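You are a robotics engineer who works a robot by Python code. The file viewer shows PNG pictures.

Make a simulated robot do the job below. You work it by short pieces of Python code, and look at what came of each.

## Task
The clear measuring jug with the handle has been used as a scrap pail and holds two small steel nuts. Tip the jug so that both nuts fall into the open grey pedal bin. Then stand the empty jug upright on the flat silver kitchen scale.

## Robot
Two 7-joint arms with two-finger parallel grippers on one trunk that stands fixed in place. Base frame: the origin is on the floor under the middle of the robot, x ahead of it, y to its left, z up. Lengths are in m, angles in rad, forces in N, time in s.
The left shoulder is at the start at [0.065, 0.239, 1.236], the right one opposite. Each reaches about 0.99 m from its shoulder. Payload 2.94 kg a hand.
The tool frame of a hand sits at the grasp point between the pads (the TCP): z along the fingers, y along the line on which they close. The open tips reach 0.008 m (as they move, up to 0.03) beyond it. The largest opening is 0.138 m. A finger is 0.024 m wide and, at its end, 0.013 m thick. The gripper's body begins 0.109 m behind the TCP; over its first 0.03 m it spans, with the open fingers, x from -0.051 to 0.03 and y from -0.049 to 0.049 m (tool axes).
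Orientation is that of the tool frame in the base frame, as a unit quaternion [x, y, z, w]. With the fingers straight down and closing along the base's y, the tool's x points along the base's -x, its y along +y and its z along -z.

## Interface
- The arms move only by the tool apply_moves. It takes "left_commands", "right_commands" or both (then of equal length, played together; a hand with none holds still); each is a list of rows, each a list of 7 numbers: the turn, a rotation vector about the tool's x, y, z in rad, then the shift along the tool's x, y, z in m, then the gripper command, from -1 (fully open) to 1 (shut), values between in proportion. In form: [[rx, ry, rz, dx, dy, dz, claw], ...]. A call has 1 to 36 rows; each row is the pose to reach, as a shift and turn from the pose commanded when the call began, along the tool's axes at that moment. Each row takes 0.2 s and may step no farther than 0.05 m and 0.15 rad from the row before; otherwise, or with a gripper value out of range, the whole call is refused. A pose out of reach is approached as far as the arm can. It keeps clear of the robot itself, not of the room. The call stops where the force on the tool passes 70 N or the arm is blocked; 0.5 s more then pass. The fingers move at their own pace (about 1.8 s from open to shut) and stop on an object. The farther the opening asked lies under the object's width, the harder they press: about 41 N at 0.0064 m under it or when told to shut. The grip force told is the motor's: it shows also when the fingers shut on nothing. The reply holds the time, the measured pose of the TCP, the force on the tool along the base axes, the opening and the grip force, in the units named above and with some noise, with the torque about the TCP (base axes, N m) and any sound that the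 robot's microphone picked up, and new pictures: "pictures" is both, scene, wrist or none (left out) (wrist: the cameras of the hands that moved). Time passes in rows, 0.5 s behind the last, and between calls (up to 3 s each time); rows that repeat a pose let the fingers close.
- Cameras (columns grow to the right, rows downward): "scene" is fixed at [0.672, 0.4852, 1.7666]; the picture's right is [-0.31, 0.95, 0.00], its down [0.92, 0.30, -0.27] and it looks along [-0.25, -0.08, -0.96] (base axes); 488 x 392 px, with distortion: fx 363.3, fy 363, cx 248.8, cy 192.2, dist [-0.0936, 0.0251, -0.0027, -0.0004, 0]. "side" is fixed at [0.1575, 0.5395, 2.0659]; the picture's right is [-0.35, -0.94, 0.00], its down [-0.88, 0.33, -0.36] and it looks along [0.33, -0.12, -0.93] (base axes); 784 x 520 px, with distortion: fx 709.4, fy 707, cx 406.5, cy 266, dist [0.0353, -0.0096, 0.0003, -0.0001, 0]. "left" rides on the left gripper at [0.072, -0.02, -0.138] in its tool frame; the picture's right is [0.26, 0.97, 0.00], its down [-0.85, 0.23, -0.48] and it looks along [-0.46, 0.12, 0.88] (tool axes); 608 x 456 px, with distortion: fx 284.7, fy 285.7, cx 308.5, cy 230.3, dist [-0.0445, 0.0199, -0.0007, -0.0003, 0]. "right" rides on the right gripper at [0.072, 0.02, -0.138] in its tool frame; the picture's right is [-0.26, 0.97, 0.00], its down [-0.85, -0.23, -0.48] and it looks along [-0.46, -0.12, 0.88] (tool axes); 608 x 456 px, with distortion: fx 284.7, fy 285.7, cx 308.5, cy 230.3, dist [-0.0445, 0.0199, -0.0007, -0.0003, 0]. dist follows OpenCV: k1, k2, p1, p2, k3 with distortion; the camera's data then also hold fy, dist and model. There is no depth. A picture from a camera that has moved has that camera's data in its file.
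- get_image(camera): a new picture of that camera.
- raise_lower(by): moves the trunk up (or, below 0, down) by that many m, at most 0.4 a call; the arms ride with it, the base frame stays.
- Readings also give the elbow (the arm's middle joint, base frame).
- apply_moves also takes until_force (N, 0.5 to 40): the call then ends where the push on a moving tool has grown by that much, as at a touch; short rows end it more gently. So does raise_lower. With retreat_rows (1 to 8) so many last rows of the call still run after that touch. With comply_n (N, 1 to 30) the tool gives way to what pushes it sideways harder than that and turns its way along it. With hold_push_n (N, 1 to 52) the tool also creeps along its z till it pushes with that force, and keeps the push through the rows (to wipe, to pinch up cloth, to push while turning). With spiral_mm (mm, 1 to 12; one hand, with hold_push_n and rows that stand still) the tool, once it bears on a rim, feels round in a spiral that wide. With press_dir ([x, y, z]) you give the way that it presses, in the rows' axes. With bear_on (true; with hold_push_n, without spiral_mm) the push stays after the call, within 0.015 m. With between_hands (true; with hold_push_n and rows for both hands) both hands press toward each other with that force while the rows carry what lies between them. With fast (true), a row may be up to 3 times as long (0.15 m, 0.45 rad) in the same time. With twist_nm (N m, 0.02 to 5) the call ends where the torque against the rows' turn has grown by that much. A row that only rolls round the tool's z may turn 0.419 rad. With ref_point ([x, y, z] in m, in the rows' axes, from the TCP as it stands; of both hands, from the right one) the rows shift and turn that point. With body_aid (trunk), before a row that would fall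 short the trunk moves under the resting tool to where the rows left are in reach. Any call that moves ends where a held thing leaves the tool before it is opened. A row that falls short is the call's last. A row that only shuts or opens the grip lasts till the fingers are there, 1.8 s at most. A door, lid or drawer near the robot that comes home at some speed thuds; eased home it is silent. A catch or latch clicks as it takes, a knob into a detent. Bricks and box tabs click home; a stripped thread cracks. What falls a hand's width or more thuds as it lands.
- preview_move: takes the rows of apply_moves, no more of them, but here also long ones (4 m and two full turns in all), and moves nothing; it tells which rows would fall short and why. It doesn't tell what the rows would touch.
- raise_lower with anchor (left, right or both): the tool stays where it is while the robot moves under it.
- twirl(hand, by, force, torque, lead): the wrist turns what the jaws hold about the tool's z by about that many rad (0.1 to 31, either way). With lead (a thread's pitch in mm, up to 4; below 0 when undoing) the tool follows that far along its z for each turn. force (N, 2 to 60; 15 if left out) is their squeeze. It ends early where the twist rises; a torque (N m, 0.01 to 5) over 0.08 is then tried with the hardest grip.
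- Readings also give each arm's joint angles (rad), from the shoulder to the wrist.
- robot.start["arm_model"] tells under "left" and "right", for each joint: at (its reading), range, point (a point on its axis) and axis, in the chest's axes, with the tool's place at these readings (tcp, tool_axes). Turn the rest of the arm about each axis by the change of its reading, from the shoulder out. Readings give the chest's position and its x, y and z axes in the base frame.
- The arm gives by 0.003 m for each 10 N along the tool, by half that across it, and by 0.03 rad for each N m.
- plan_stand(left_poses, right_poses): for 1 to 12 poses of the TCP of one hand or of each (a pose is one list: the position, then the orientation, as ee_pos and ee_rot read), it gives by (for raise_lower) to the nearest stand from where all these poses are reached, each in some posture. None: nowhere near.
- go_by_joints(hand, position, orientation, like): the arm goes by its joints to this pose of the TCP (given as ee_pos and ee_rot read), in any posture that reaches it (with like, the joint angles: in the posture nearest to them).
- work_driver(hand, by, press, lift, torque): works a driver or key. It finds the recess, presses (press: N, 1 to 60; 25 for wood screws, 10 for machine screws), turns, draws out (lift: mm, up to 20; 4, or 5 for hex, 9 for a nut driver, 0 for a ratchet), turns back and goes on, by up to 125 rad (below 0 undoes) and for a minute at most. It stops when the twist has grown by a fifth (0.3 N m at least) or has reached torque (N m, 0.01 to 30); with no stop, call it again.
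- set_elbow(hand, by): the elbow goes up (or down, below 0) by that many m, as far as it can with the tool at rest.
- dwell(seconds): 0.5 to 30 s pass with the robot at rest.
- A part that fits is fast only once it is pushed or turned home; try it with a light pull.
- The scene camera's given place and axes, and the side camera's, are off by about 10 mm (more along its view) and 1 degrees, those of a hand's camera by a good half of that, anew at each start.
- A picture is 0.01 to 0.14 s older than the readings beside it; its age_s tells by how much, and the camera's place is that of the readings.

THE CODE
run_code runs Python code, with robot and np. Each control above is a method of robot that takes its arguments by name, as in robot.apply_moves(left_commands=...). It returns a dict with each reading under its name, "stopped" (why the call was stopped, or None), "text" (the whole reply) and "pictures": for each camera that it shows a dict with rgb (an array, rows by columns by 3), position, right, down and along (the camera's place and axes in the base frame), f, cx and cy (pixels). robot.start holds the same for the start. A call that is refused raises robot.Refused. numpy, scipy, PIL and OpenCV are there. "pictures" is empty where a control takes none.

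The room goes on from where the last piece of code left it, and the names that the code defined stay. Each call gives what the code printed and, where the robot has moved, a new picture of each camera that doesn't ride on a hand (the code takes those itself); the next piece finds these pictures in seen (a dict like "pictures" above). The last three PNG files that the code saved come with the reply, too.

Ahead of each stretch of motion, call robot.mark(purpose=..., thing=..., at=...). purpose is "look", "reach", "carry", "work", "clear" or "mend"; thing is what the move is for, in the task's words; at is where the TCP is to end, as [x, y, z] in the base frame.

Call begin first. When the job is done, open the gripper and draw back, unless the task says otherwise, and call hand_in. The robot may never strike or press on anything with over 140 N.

Request:
begin()

```text
The code runs in /workdir/runs/start0.
time_s: 0.0
left_ee_pos: [0.2005, 0.6576, 1.2076]
left_ee_rot: [0.0, 1.0, 0.0, 0.001]
left_force: [0.9, -0.4, 0.6]
left_moment: [0.01, 0.0, -0.02]
left_finger_gap: 0.1381
left_grasp_force: 0.1
left_joint angles: [2.192, 0.66, 1.429, 1.981, 0.916, 1.538, 0.873]
left_elbow: [0.3515, 0.3321, 1.4554]
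right_ee_pos: [0.5033, 0.0829, 1.1506]
right_ee_rot: [0.0, 1.0, 0.0, -0.002]
right_force: [-0.6, -0.2, -0.2]
right_moment: [-0.03, 0.01, 0.0]
right_finger_gap: 0.1381
right_grasp_force: 0.2
right_joint angles: [1.915, 0.522, -1.265, 1.321, -1.271, 1.705, -1.909]
right_elbow: [0.4223, -0.2495, 1.3532]
trunk travel left (down, up): [-0.377, 0.357]
chest position: [0.0241, -0.0, 1.2066]
chest axes: [[0.9976, -0.0002, -0.069], [0.0002, 1.0, -0.0003], [0.069, 0.0003, 0.9976]]
at 0 s; pictures: scene, side
```

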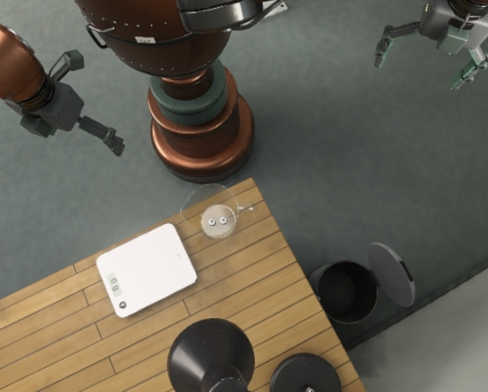

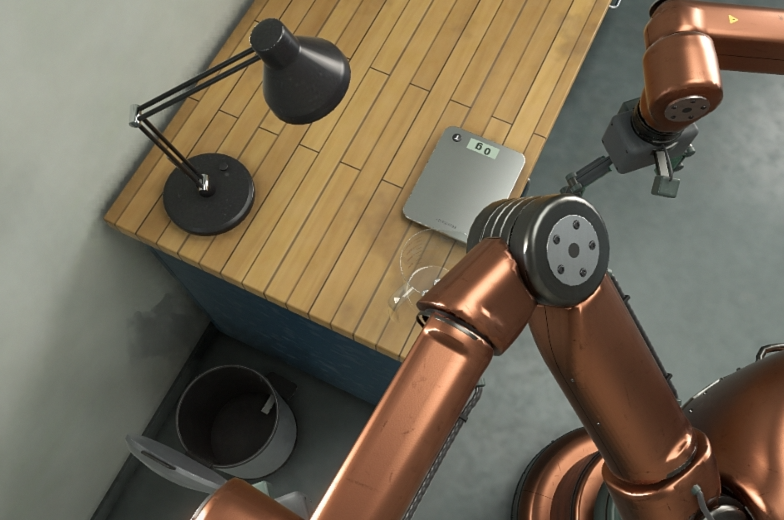

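```python
from PIL import Image
import cv2
print(robot.start.keys())
print(robot.start['arm_model'])
P={}
for c in ['scene','side','left','right']:
    r=robot.get_image(camera=c)
    P[c]=r['pictures'][c]
    print(c,{k:v for k,v in P[c].items() if k!='rgb'})
def crop(p,box,s,name):
    im=Image.fromarray(p['rgb']).crop(box)
    im=im.resize((im.width*s,im.height*s),Image.BICUBIC); im.save(name)
crop(P['scene'],(160,160,280,260),8,'a.png')
crop(P['left'],(0,0,608,456),2,'b.png')
crop(P['right'],(0,0,608,456),2,'c.png')
```

```text
dict_keys(['stopped', 'text', 'time_s', 'left_ee_pos', 'left_ee_rot', 'left_force', 'left_moment', 'left_finger_gap', 'left_grasp_force', 'left_joint angles', 'left_elbow', 'right_ee_pos', 'right_ee_rot', 'right_force', 'right_moment', 'right_finger_gap', 'right_grasp_force', 'right_joint angles', 'right_elbow', 'trunk travel left (down, up)', 'chest position', 'chest axes', 'pictures', 'arm_model'])
{'left': {'at': [2.19266, 0.65956, 1.43012, 1.98147, 0.91595, 1.53816, 0.87301], 'range': [[-1.15192, 2.96706], [-0.40143, 2.56563], [-2.56563, 2.56563], [0.03491, 2.51327], [-2.86234, 2.86234], [-2.00713, 2.00713], [-3.00197, 3.00197]], 'point': [[0.0196, 0.1745, 0.0002], [0.0374, 0.2383, 0.0332], [0.1228, 0.2579, 0.1035], [0.3106, 0.3326, 0.2733], [0.2575, 0.4339, 0.2854], [0.1576, 0.656, 0.271], [0.1613, 0.6561, 0.2161]], 'axis': [[0.0001, -0.9552, -0.2958], [-0.5828, -0.2405, 0.7763], [-0.7606, -0.1748, -0.6252], [-0.5369, -0.372, 0.7572], [0.6383, -0.766, 0.0762], [-0.7646, -0.6423, -0.0533], [-0.0689, -0.0007, 0.9976]], 'slides': [False, False, False, False, False, False, False], 'tcp': [0.1753, 0.6562, 0.0146], 'tool_axes': [[-0.9976, 0.0003, -0.0689], [0.0002, 1.0, 0.0007], [0.0689, 0.0007, -0.9976]]}, 'right': {'at': [1.9148, 0.52273, -1.26467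, 1.32156, -1.2713, 1.70466, -1.91026], 'range': [[-1.15192, 2.96706], [-0.40143, 2.56563], [-2.56563, 2.56563], [0.03491, 2.51327], [-2.86234, 2.86234], [-2.00713, 2.00713], [-3.00197, 3.00197]], 'point': [[0.0196, -0.1753, 0.0001], [0.0402, -0.2407, 0.028], [0.1433, -0.2534, 0.0706], [0.387, -0.2518, 0.1722], [0.4498, -0.1597, 0.2006], [0.4634, 0.0817, 0.2331], [0.4671, 0.0817, 0.1782]], 'axis': [[-0.0001, -0.9554, 0.2952], [0.3375, -0.2779, -0.8994], [0.9181, -0.1139, 0.3797], [-0.3845, -0.0225, 0.9228], [0.32, 0.9345, 0.1561], [-0.9408, 0.3328, -0.0642], [0.0683, 0.0005, -0.9977]], 'slides': [False, False, False, False, False, False, False], 'tcp': [0.4809, 0.0818, -0.0233], 'tool_axes': [[-0.9977, -0.0002, -0.0683], [-0.0002, 1.0, 0.0005], [0.0683, 0.0005, -0.9977]]}}
scene {'position': array([0.672 , 0.4852, 1.7666]), 'right': array([-0.3082,  0.9513,  0.    ]), 'down': array([ 0.9173,  0.2971, -0.2651]), 'along': array([-0.2522, -0.0817, -0.9642]), 'f': 363.3, 'cx': 248.8, 'cy': 192.2, 'fy': 363.0, 'dist': array([-0.0936,  0.0251, -0.0027, -0.0004,  0.    ]), 'model': 'radial', 'age_s': 0.051}
side {'position': array([0.1575, 0.5395, 2.0659]), 'right': array([-0.3497, -0.9369,  0.    ]), 'down': array([-0.8754,  0.3268, -0.3562]), 'along': array([ 0.3337, -0.1245, -0.9344]), 'f': 709.4, 'cx': 406.5, 'cy': 266.0, 'fy': 707.0, 'dist': array([ 0.0353, -0.0096,  0.0003, -0.0001,  0.    ]), 'model': 'radial', 'age_s': 0.033}
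left {'position': array([0.1284, 0.6376, 1.3459]), 'right': array([-2.608e-01,  9.654e-01,  8.000e-04]), 'down': array([0.849 , 0.2291, 0.4762]), 'along': array([ 0.4595,  0.1248, -0.8794]), 'f': 284.7, 'cx': 308.5, 'cy': 230.3, 'fy': 285.7, 'dist': array([-0.0445,  0.0199, -0.0007, -0.0003,  0.    ]), 'model': 'radial', 'age_s': 0.039}
right {'position': array([0.4298, 0.1025, 1.2871]), 'right': array([ 2.629e-01,  9.649e-01, -5.000e-04]), 'down': array([ 0.849 , -0.2311,  0.4751]), 'along': array([ 0.4583, -0.1254, -0.8799]), 'f': 284.7, 'cx': 308.5, 'cy': 230.3, 'fy': 285.7, 'dist': array([-0.0445,  0.0199, -0.0007, -0.0003,  0.    ]), 'model': 'radial', 'age_s': 0.04}
at 0 s; pictures: a.png, b.png, c.png
```

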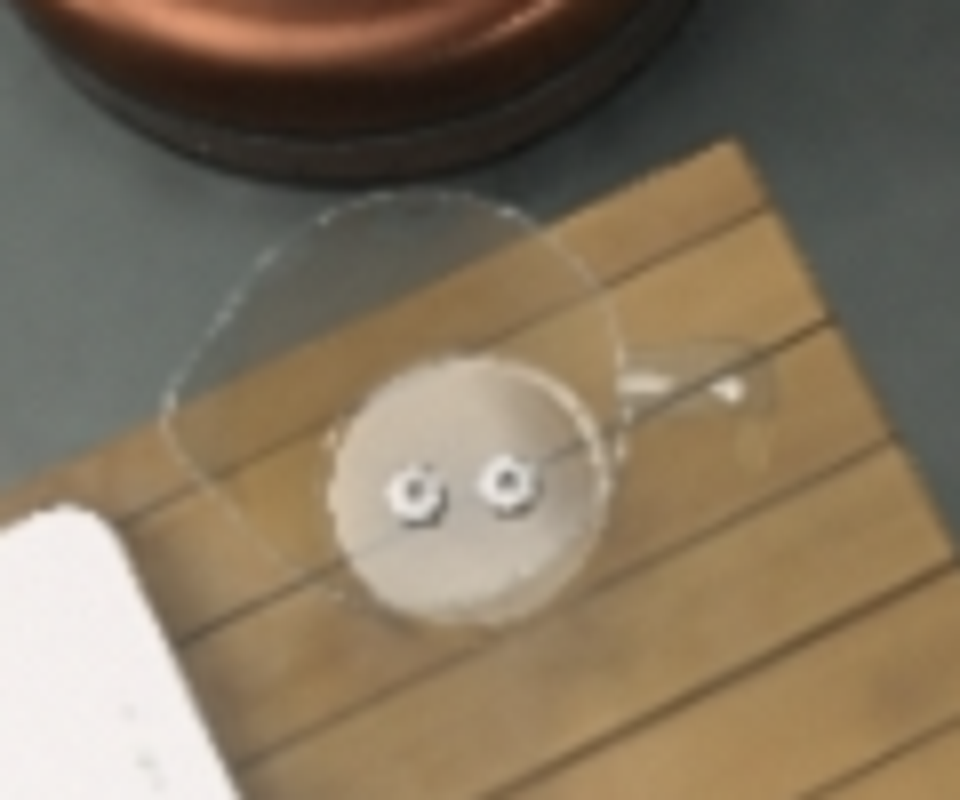

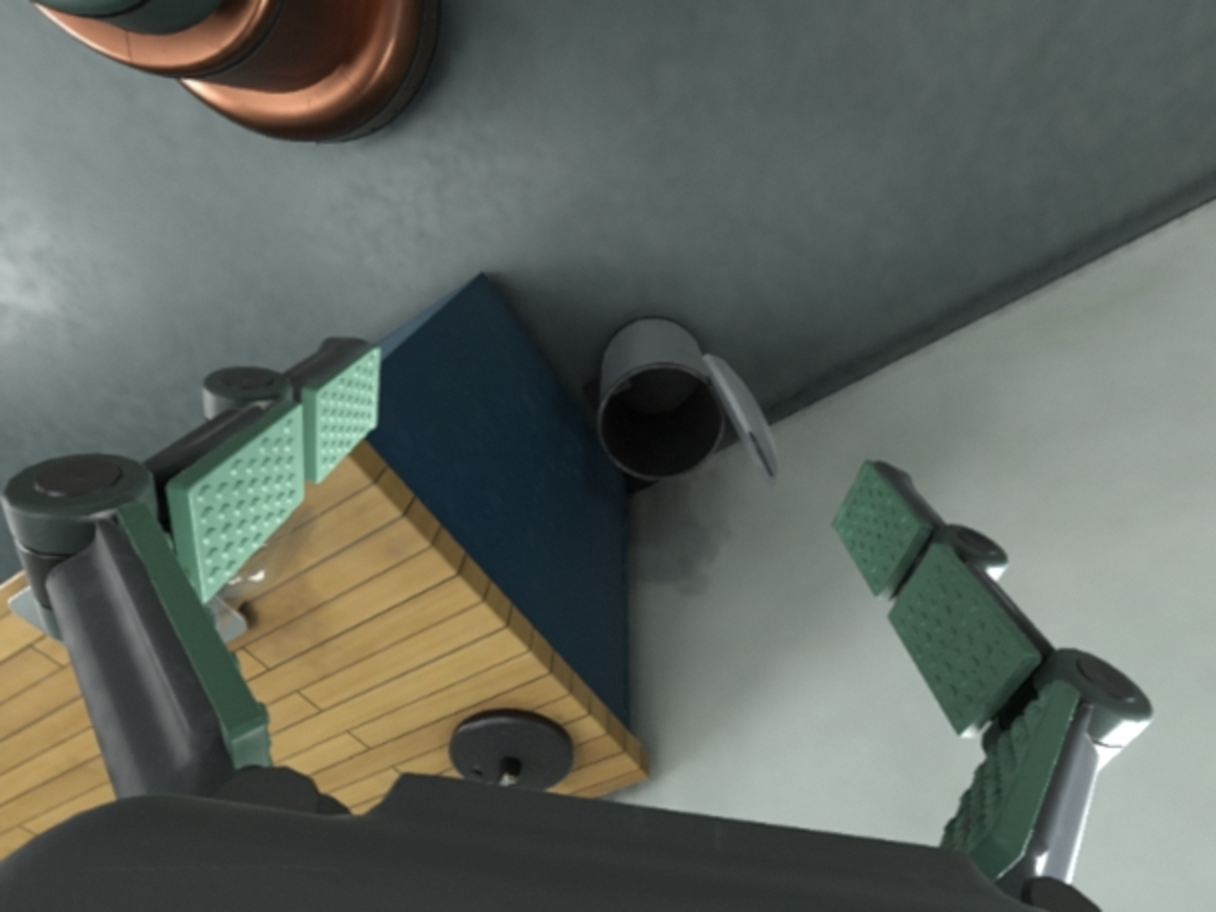

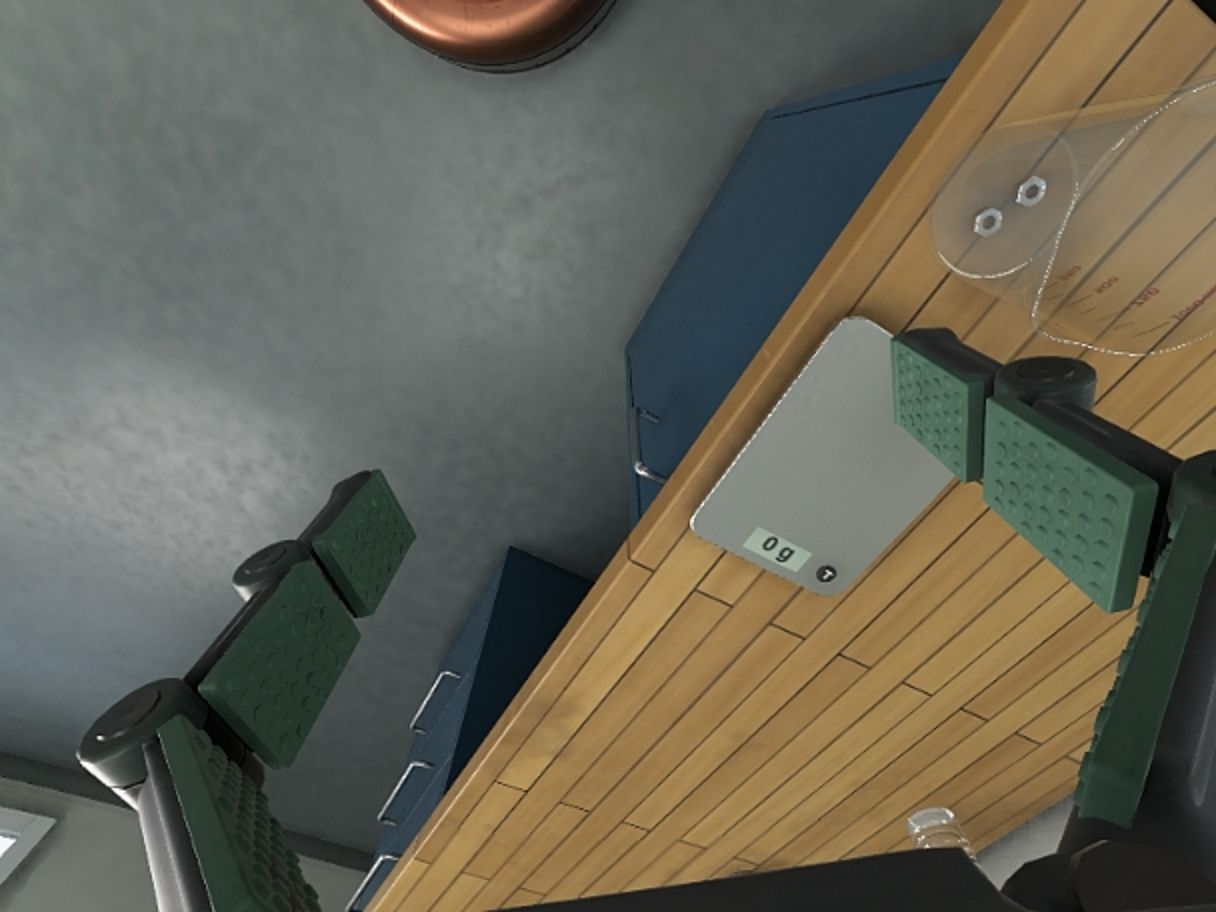

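```python
def avg(c,n=6):
    ims=[]
    for i in range(n):
        p=robot.get_image(camera=c)['pictures'][c]; ims.append(p['rgb'].astype(float))
    p=dict(p); p['rgb']=np.clip(np.mean(ims,0),0,255).astype(np.uint8); return p
for c in P: P[c]=avg(c)
def K(p): return np.array([[p['f'],0,p['cx']],[0,p['fy'],p['cy']],[0,0,1.]])
def Rm(p): return np.array([p['right'],p['down'],p['along']])
def ray(p,u,v):
    x=cv2.undistortPoints(np.array([[[u,v]]],float),K(p),np.array(p['dist']))[0,0]
    d=Rm(p).T@np.array([x[0],x[1],1.]); return np.array(p['position']),d/np.linalg.norm(d)
def proj(p,X):
    X=np.atleast_2d(np.array(X,float)); Y=(X-p['position'])@Rm(p).T
    return cv2.projectPoints(Y,np.zeros(3),np.zeros(3),K(p),np.array(p['dist']))[0][:,0]
def onz(p,u,v,z):
    o,d=ray(p,u,v); return o+d*(z-o[2])/d[2]
def tri(*obs):
    A=np.zeros((3,3));b=np.zeros(3);rs=[ray(*o) for o in obs]
    for o,d in rs:
        M=np.eye(3)-np.outer(d,d);A+=M;b+=M@o
    X=np.linalg.solve(A,b)
    return X,[round(float(np.linalg.norm(np.cross(X-o,d))),4) for o,d in rs]
crop(P['scene'],(0,0,488,392),3,'a.png')
crop(P['side'],(0,0,784,520),2,'b.png')
crop(P['side'],(370,200,500,340),8,'c.png')
```

```text
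at 0 s; pictures: a.png, b.png, c.png
```

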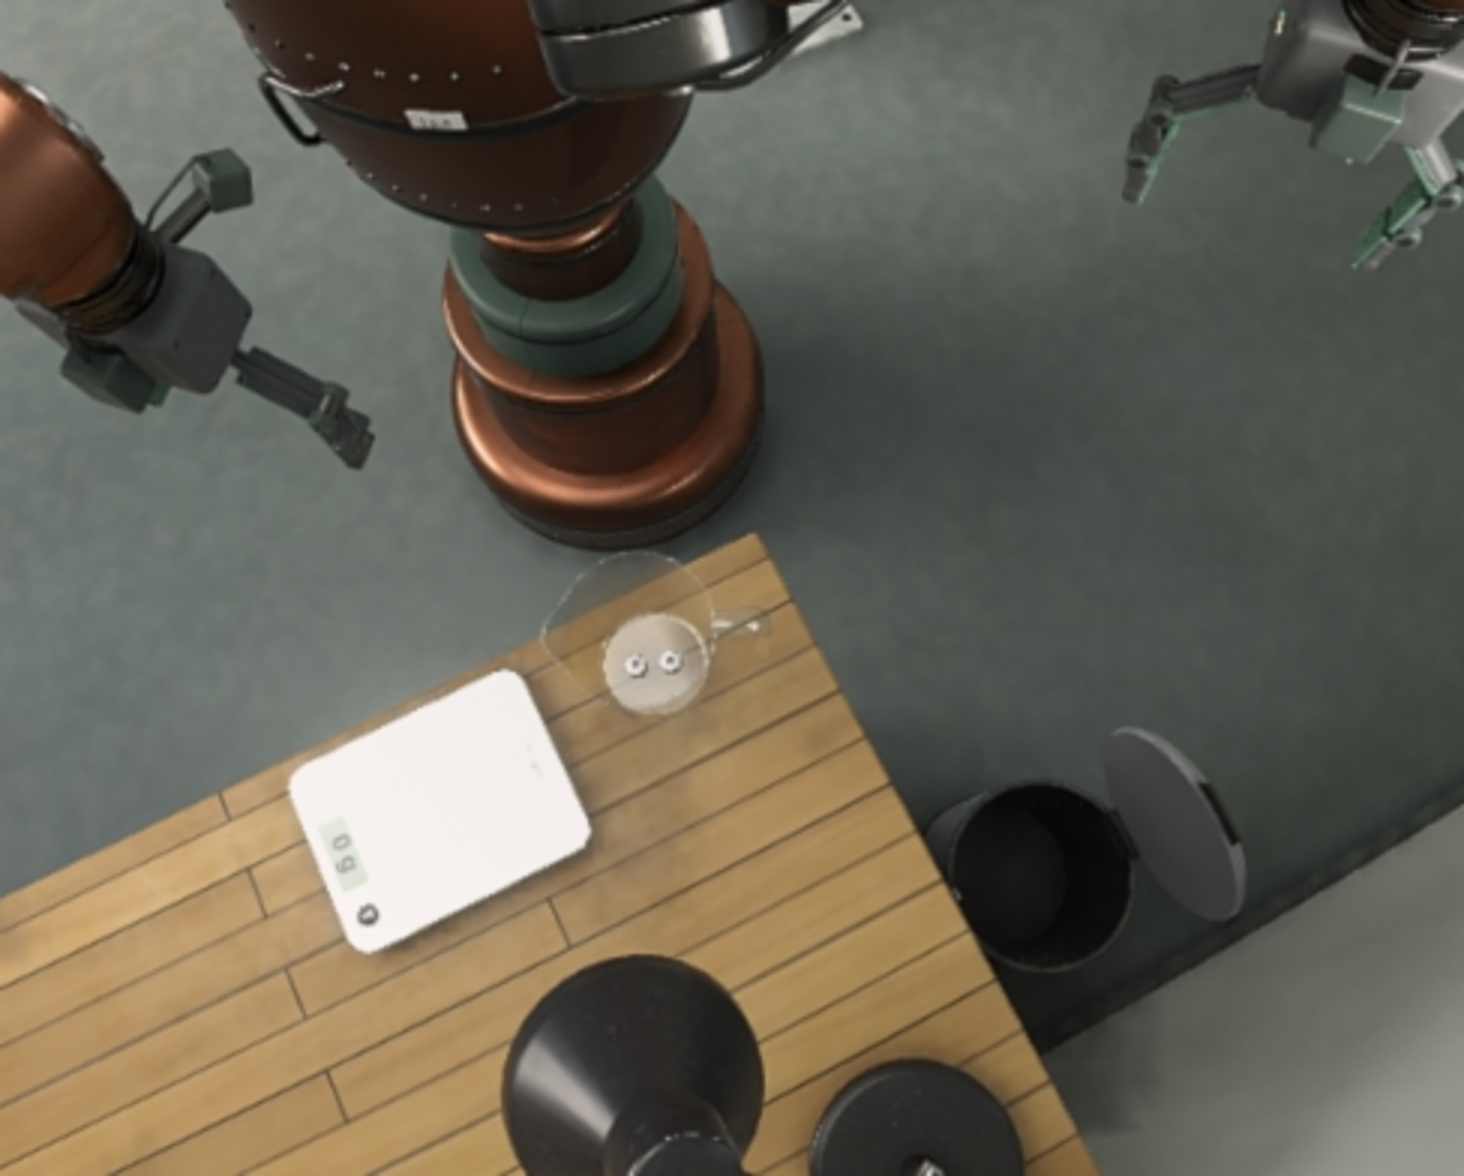

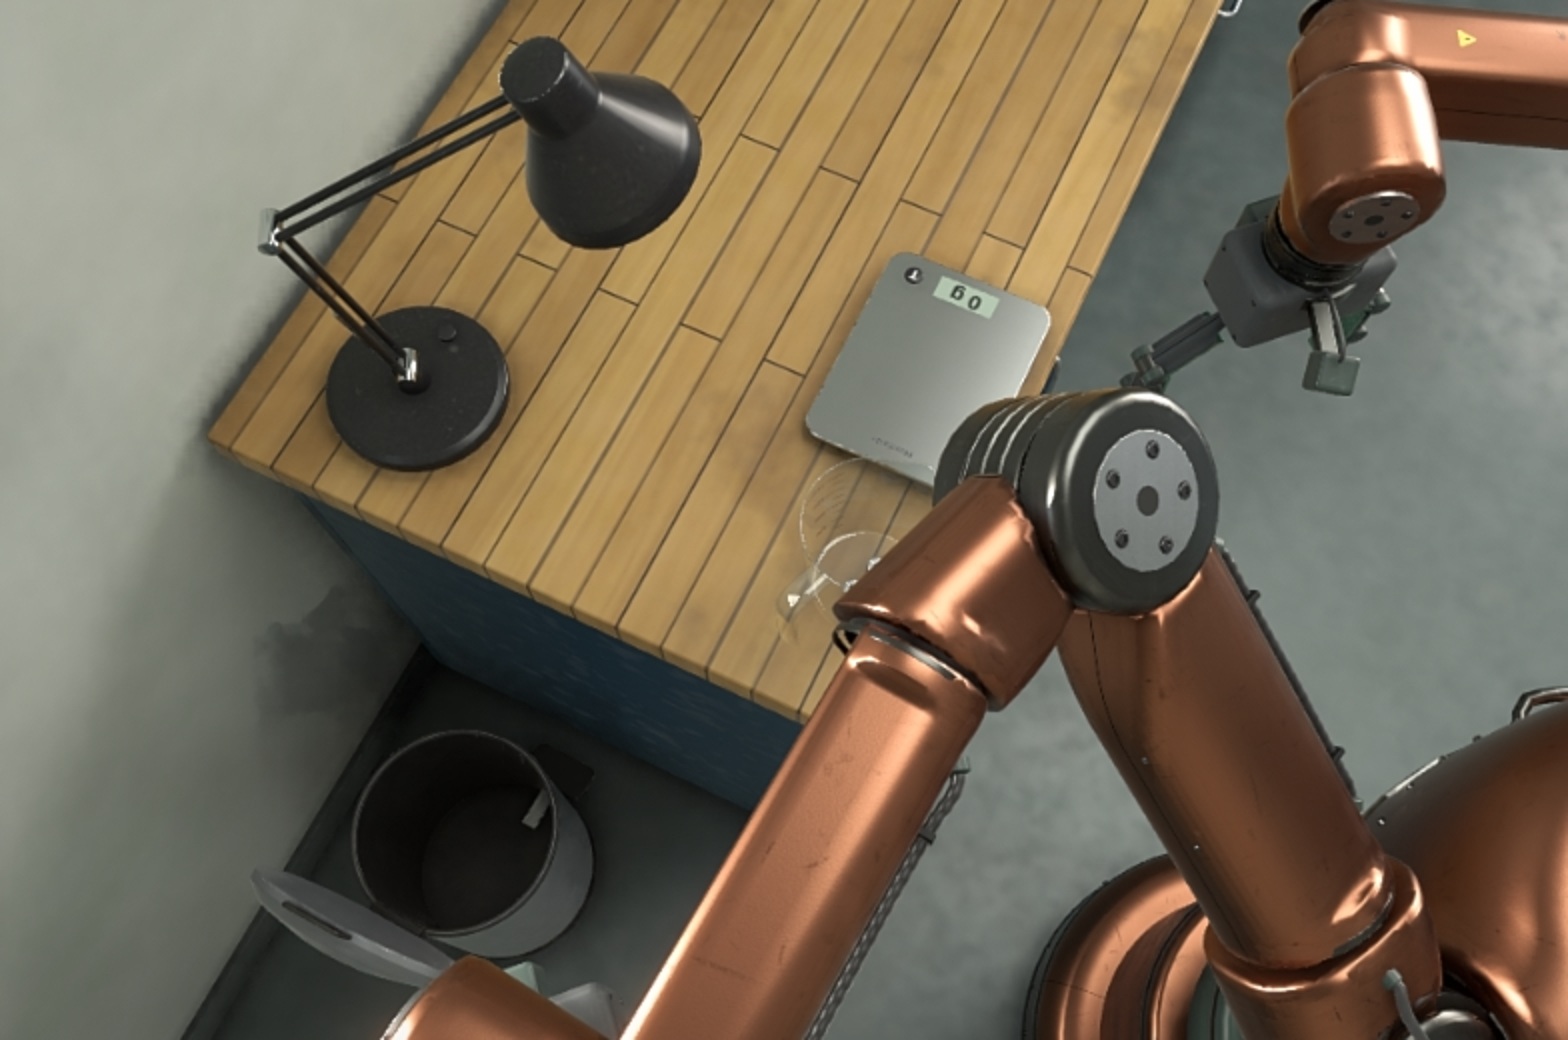

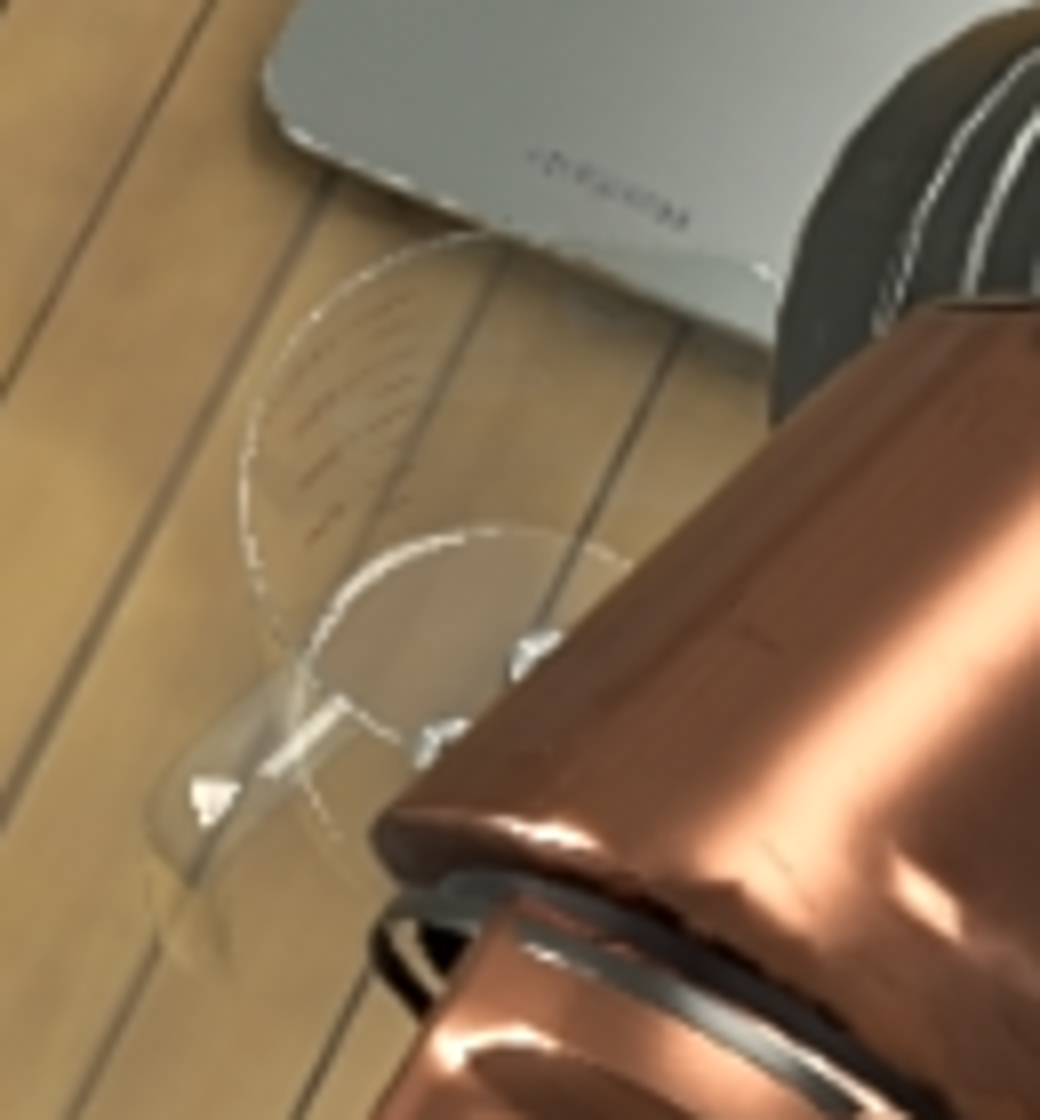

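```python
def U(c,x,y,s,o=(0,0)): return (P[c],o[0]+(x+.5)/s-.5,o[1]+(y+.5)/s-.5)
S=lambda x,y:U('scene',x,y,3); D=lambda x,y:U('side',x,y,2); L=lambda x,y:U('left',x,y,2); Rr=lambda x,y:U('right',x,y,2)
feat={
'tare':[S(368,914),D(913,275),Rr(826,574)],
'nut1':[U('scene',415,492,8,(160,160)),Rr(988,221)],
'nut2':[U('scene',508,483,8,(160,160)),Rr(1031,190)],
'corner':[S(756,532),L(365,440)],
'far corner':[D(208,434),L(646,775)],
'j1':[S(221,794),D(1091,275),Rr(631,560)],
'j1b':[S(228,819),D(1068,266),Rr(654,570)],
'j2':[S(250,870),D(1026,249),Rr(697,590)],
'j2b':[S(267,917),D(985,232),Rr(732,606)],
'j3':[S(287,969),D(942,216),Rr(773,624)],
'j3b':[S(305,1018),D(902,199),Rr(805,639)],
'j4':[S(328,1071),D(859,182),Rr(841,654)],
'j4b':[S(347,1121),D(820,167),Rr(869,668)],
'j5':[S(550,899),D(805,375)],
'j5b':[S(570,946),D(765,358)],
'spout':[U('scene',163,420,8,(160,160)),Rr(1035,325)],
'lampbase':[S(930,1168),D(408,365),L(508,778)],
'lamptop':[S(683,1190),D(535,70)],
}
for k,v in feat.items(): 
    X,e=tri(*v);print(k,X.round(4),e)
crop(P['right'],(440,20,608,200),7,'a.png')
crop(P['left'],(280,140,400,260),8,'b.png')
crop(P['left'],(70,220,200,340),8,'c.png')
```

```text
tare [0.799  0.2017 0.8796] [0.0075, 0.0036, 0.0064]
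nut1 [0.536  0.3425 0.8628] [0.0009, 0.0009]
nut2 [0.5236 0.37   0.8636] [0.0017, 0.0017]
corner [0.4088 0.4373 0.8744] [0.0345, 0.0345]
far corner [0.8898 0.8823 0.8371] [0.0048, 0.0048]
j1 [0.7531 0.032  0.8538] [0.0109, 0.0053, 0.0094]
j1b [0.7694 0.0493 0.8562] [0.0092, 0.0051, 0.0083]
j2 [0.8006 0.0838 0.8598] [0.0111, 0.0074, 0.0084]
j2b [0.8313 0.1133 0.8597] [0.0105, 0.0059, 0.0078]
j3 [0.8616 0.1478 0.8645] [0.0096, 0.0067, 0.007]
j3b [0.8925 0.1769 0.8643] [0.0091, 0.0054, 0.0064]
j4 [0.9236 0.2105 0.8661] [0.009, 0.005, 0.0056]
j4b [0.9545 0.239  0.8646] [0.0086, 0.0037, 0.0063]
j5 [0.7402 0.3354 0.8621] [0.0048, 0.0048]
j5b [0.7693 0.3644 0.8648] [0.004, 0.004]
spout [0.5598 0.2918 0.9985] [0.0002, 0.0002]
lampbase [0.84   0.6786 0.9106] [0.007, 0.0119, 0.0075]
lamptop [0.7952 0.497  1.3067] [0.0019, 0.0019]
at 0 s; pictures: a.png, b.png, c.png
```

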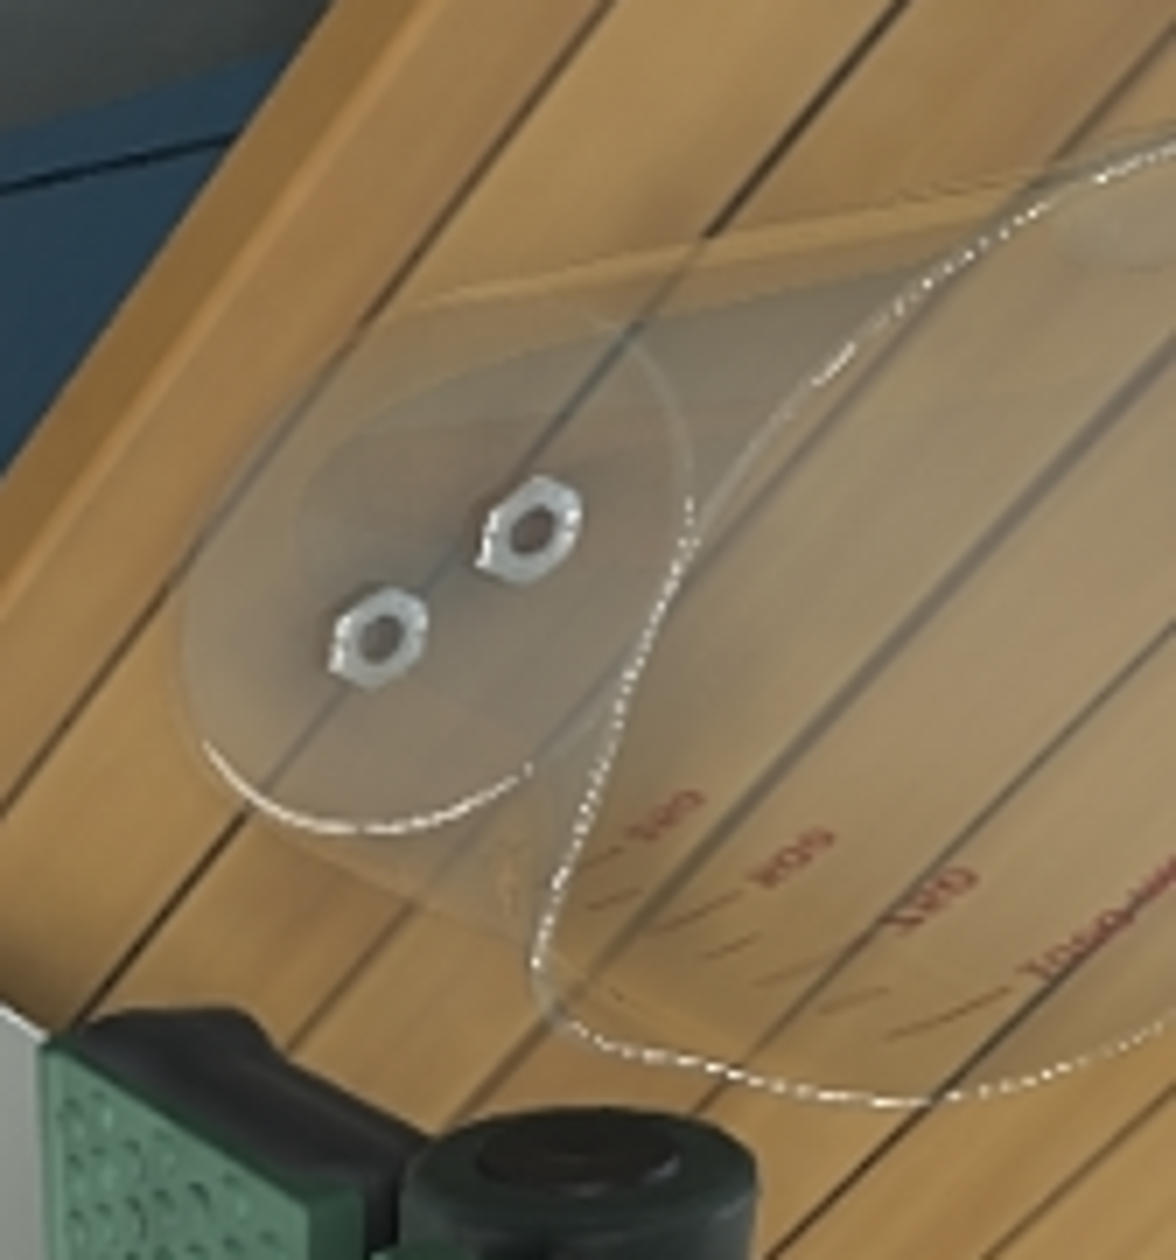

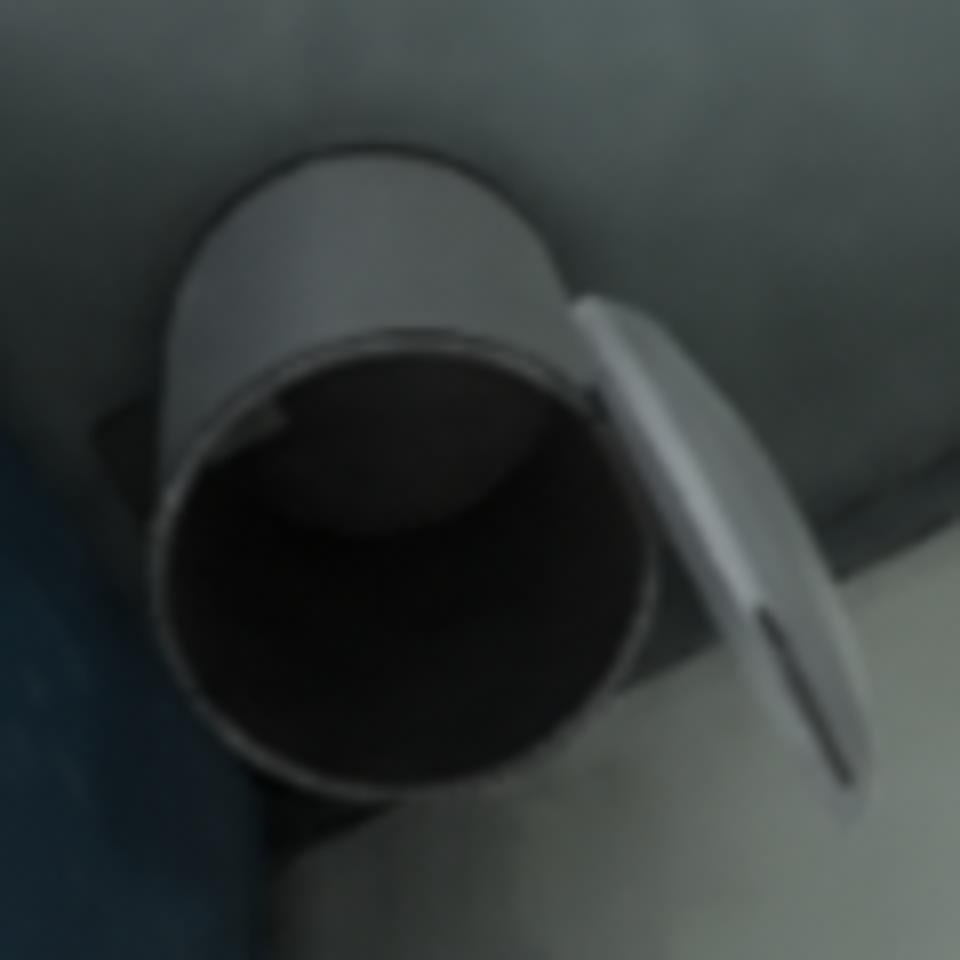

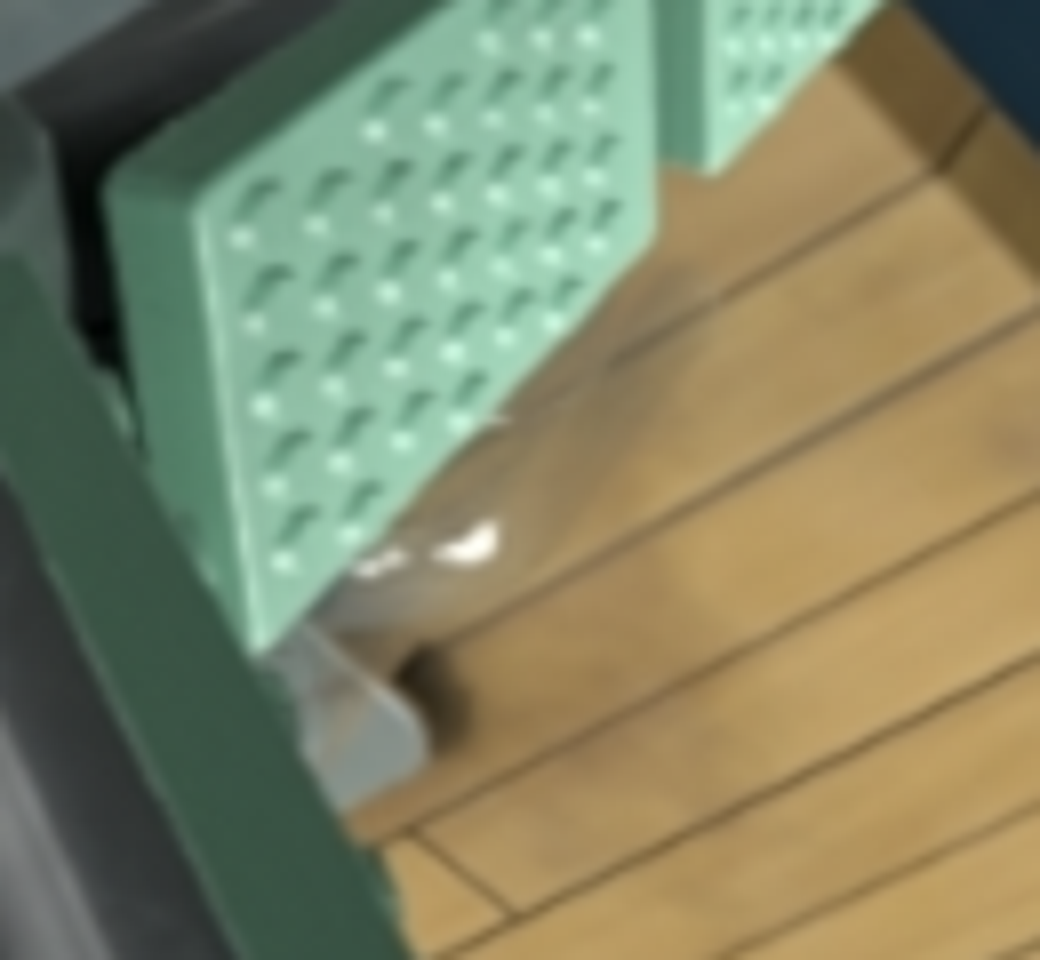

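```python
sc=[(756,532),(770,556),(792,600),(815,644),(839,690),(865,737),(890,784),(916,831),(941,880),(968,929),(994,979),(1020,1029),(1047,1079)]
sd=[(800,712),(752,690),(707,669),(662,647),(617,626),(573,604),(529,584),(485,564),(442,544),(399,523),(356,504),(313,485),(272,466),(208,434)]
lf=[(374,483),(405,515),(432,545),(458,574),(483,601),(506,626),(528,650),(549,672),(569,693),(587,713),(605,732),(622,751),(646,775)]
for n,l,f in (('sc',sc,S),('sd',sd,D),('lf',lf,L)):
    print(n); print(np.array([onz(*f(*q),0.86) for q in l]).round(3)[:,:2].tolist())
print(onz(*U('left',412,828,8,(70,220)),.86),onz(*U('left',520,915,8,(70,220)),.86))
crop(P['left'],(100,210,340,410),6,'a.png')
crop(P['side'],(90,190,420,380),5,'b.png')
crop(P['scene'],(200,160,380,392),6,'c.png')
```

```text
sc
[[0.393, 0.403], [0.41, 0.421], [0.442, 0.451], [0.473, 0.481], [0.504, 0.512], [0.536, 0.544], [0.567, 0.575], [0.597, 0.606], [0.629, 0.636], [0.659, 0.668], [0.691, 0.698], [0.722, 0.728], [0.752, 0.759]]
sd
[[0.436, 0.448], [0.469, 0.481], [0.5, 0.511], [0.533, 0.542], [0.566, 0.573], [0.599, 0.604], [0.631, 0.635], [0.663, 0.667], [0.695, 0.698], [0.729, 0.729], [0.761, 0.761], [0.793, 0.793], [0.824, 0.823], [0.877, 0.871]]
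lf
[[0.47, 0.478], [0.5, 0.512], [0.531, 0.543], [0.563, 0.575], [0.594, 0.607], [0.625, 0.638], [0.656, 0.67], [0.686, 0.702], [0.717, 0.734], [0.748, 0.765], [0.779, 0.797], [0.812, 0.829], [0.855, 0.876]]
[0.74450176 0.33694114 0.86      ] [0.77435184 0.36769736 0.86      ]
at 0 s; pictures: a.png, b.png, c.png
```

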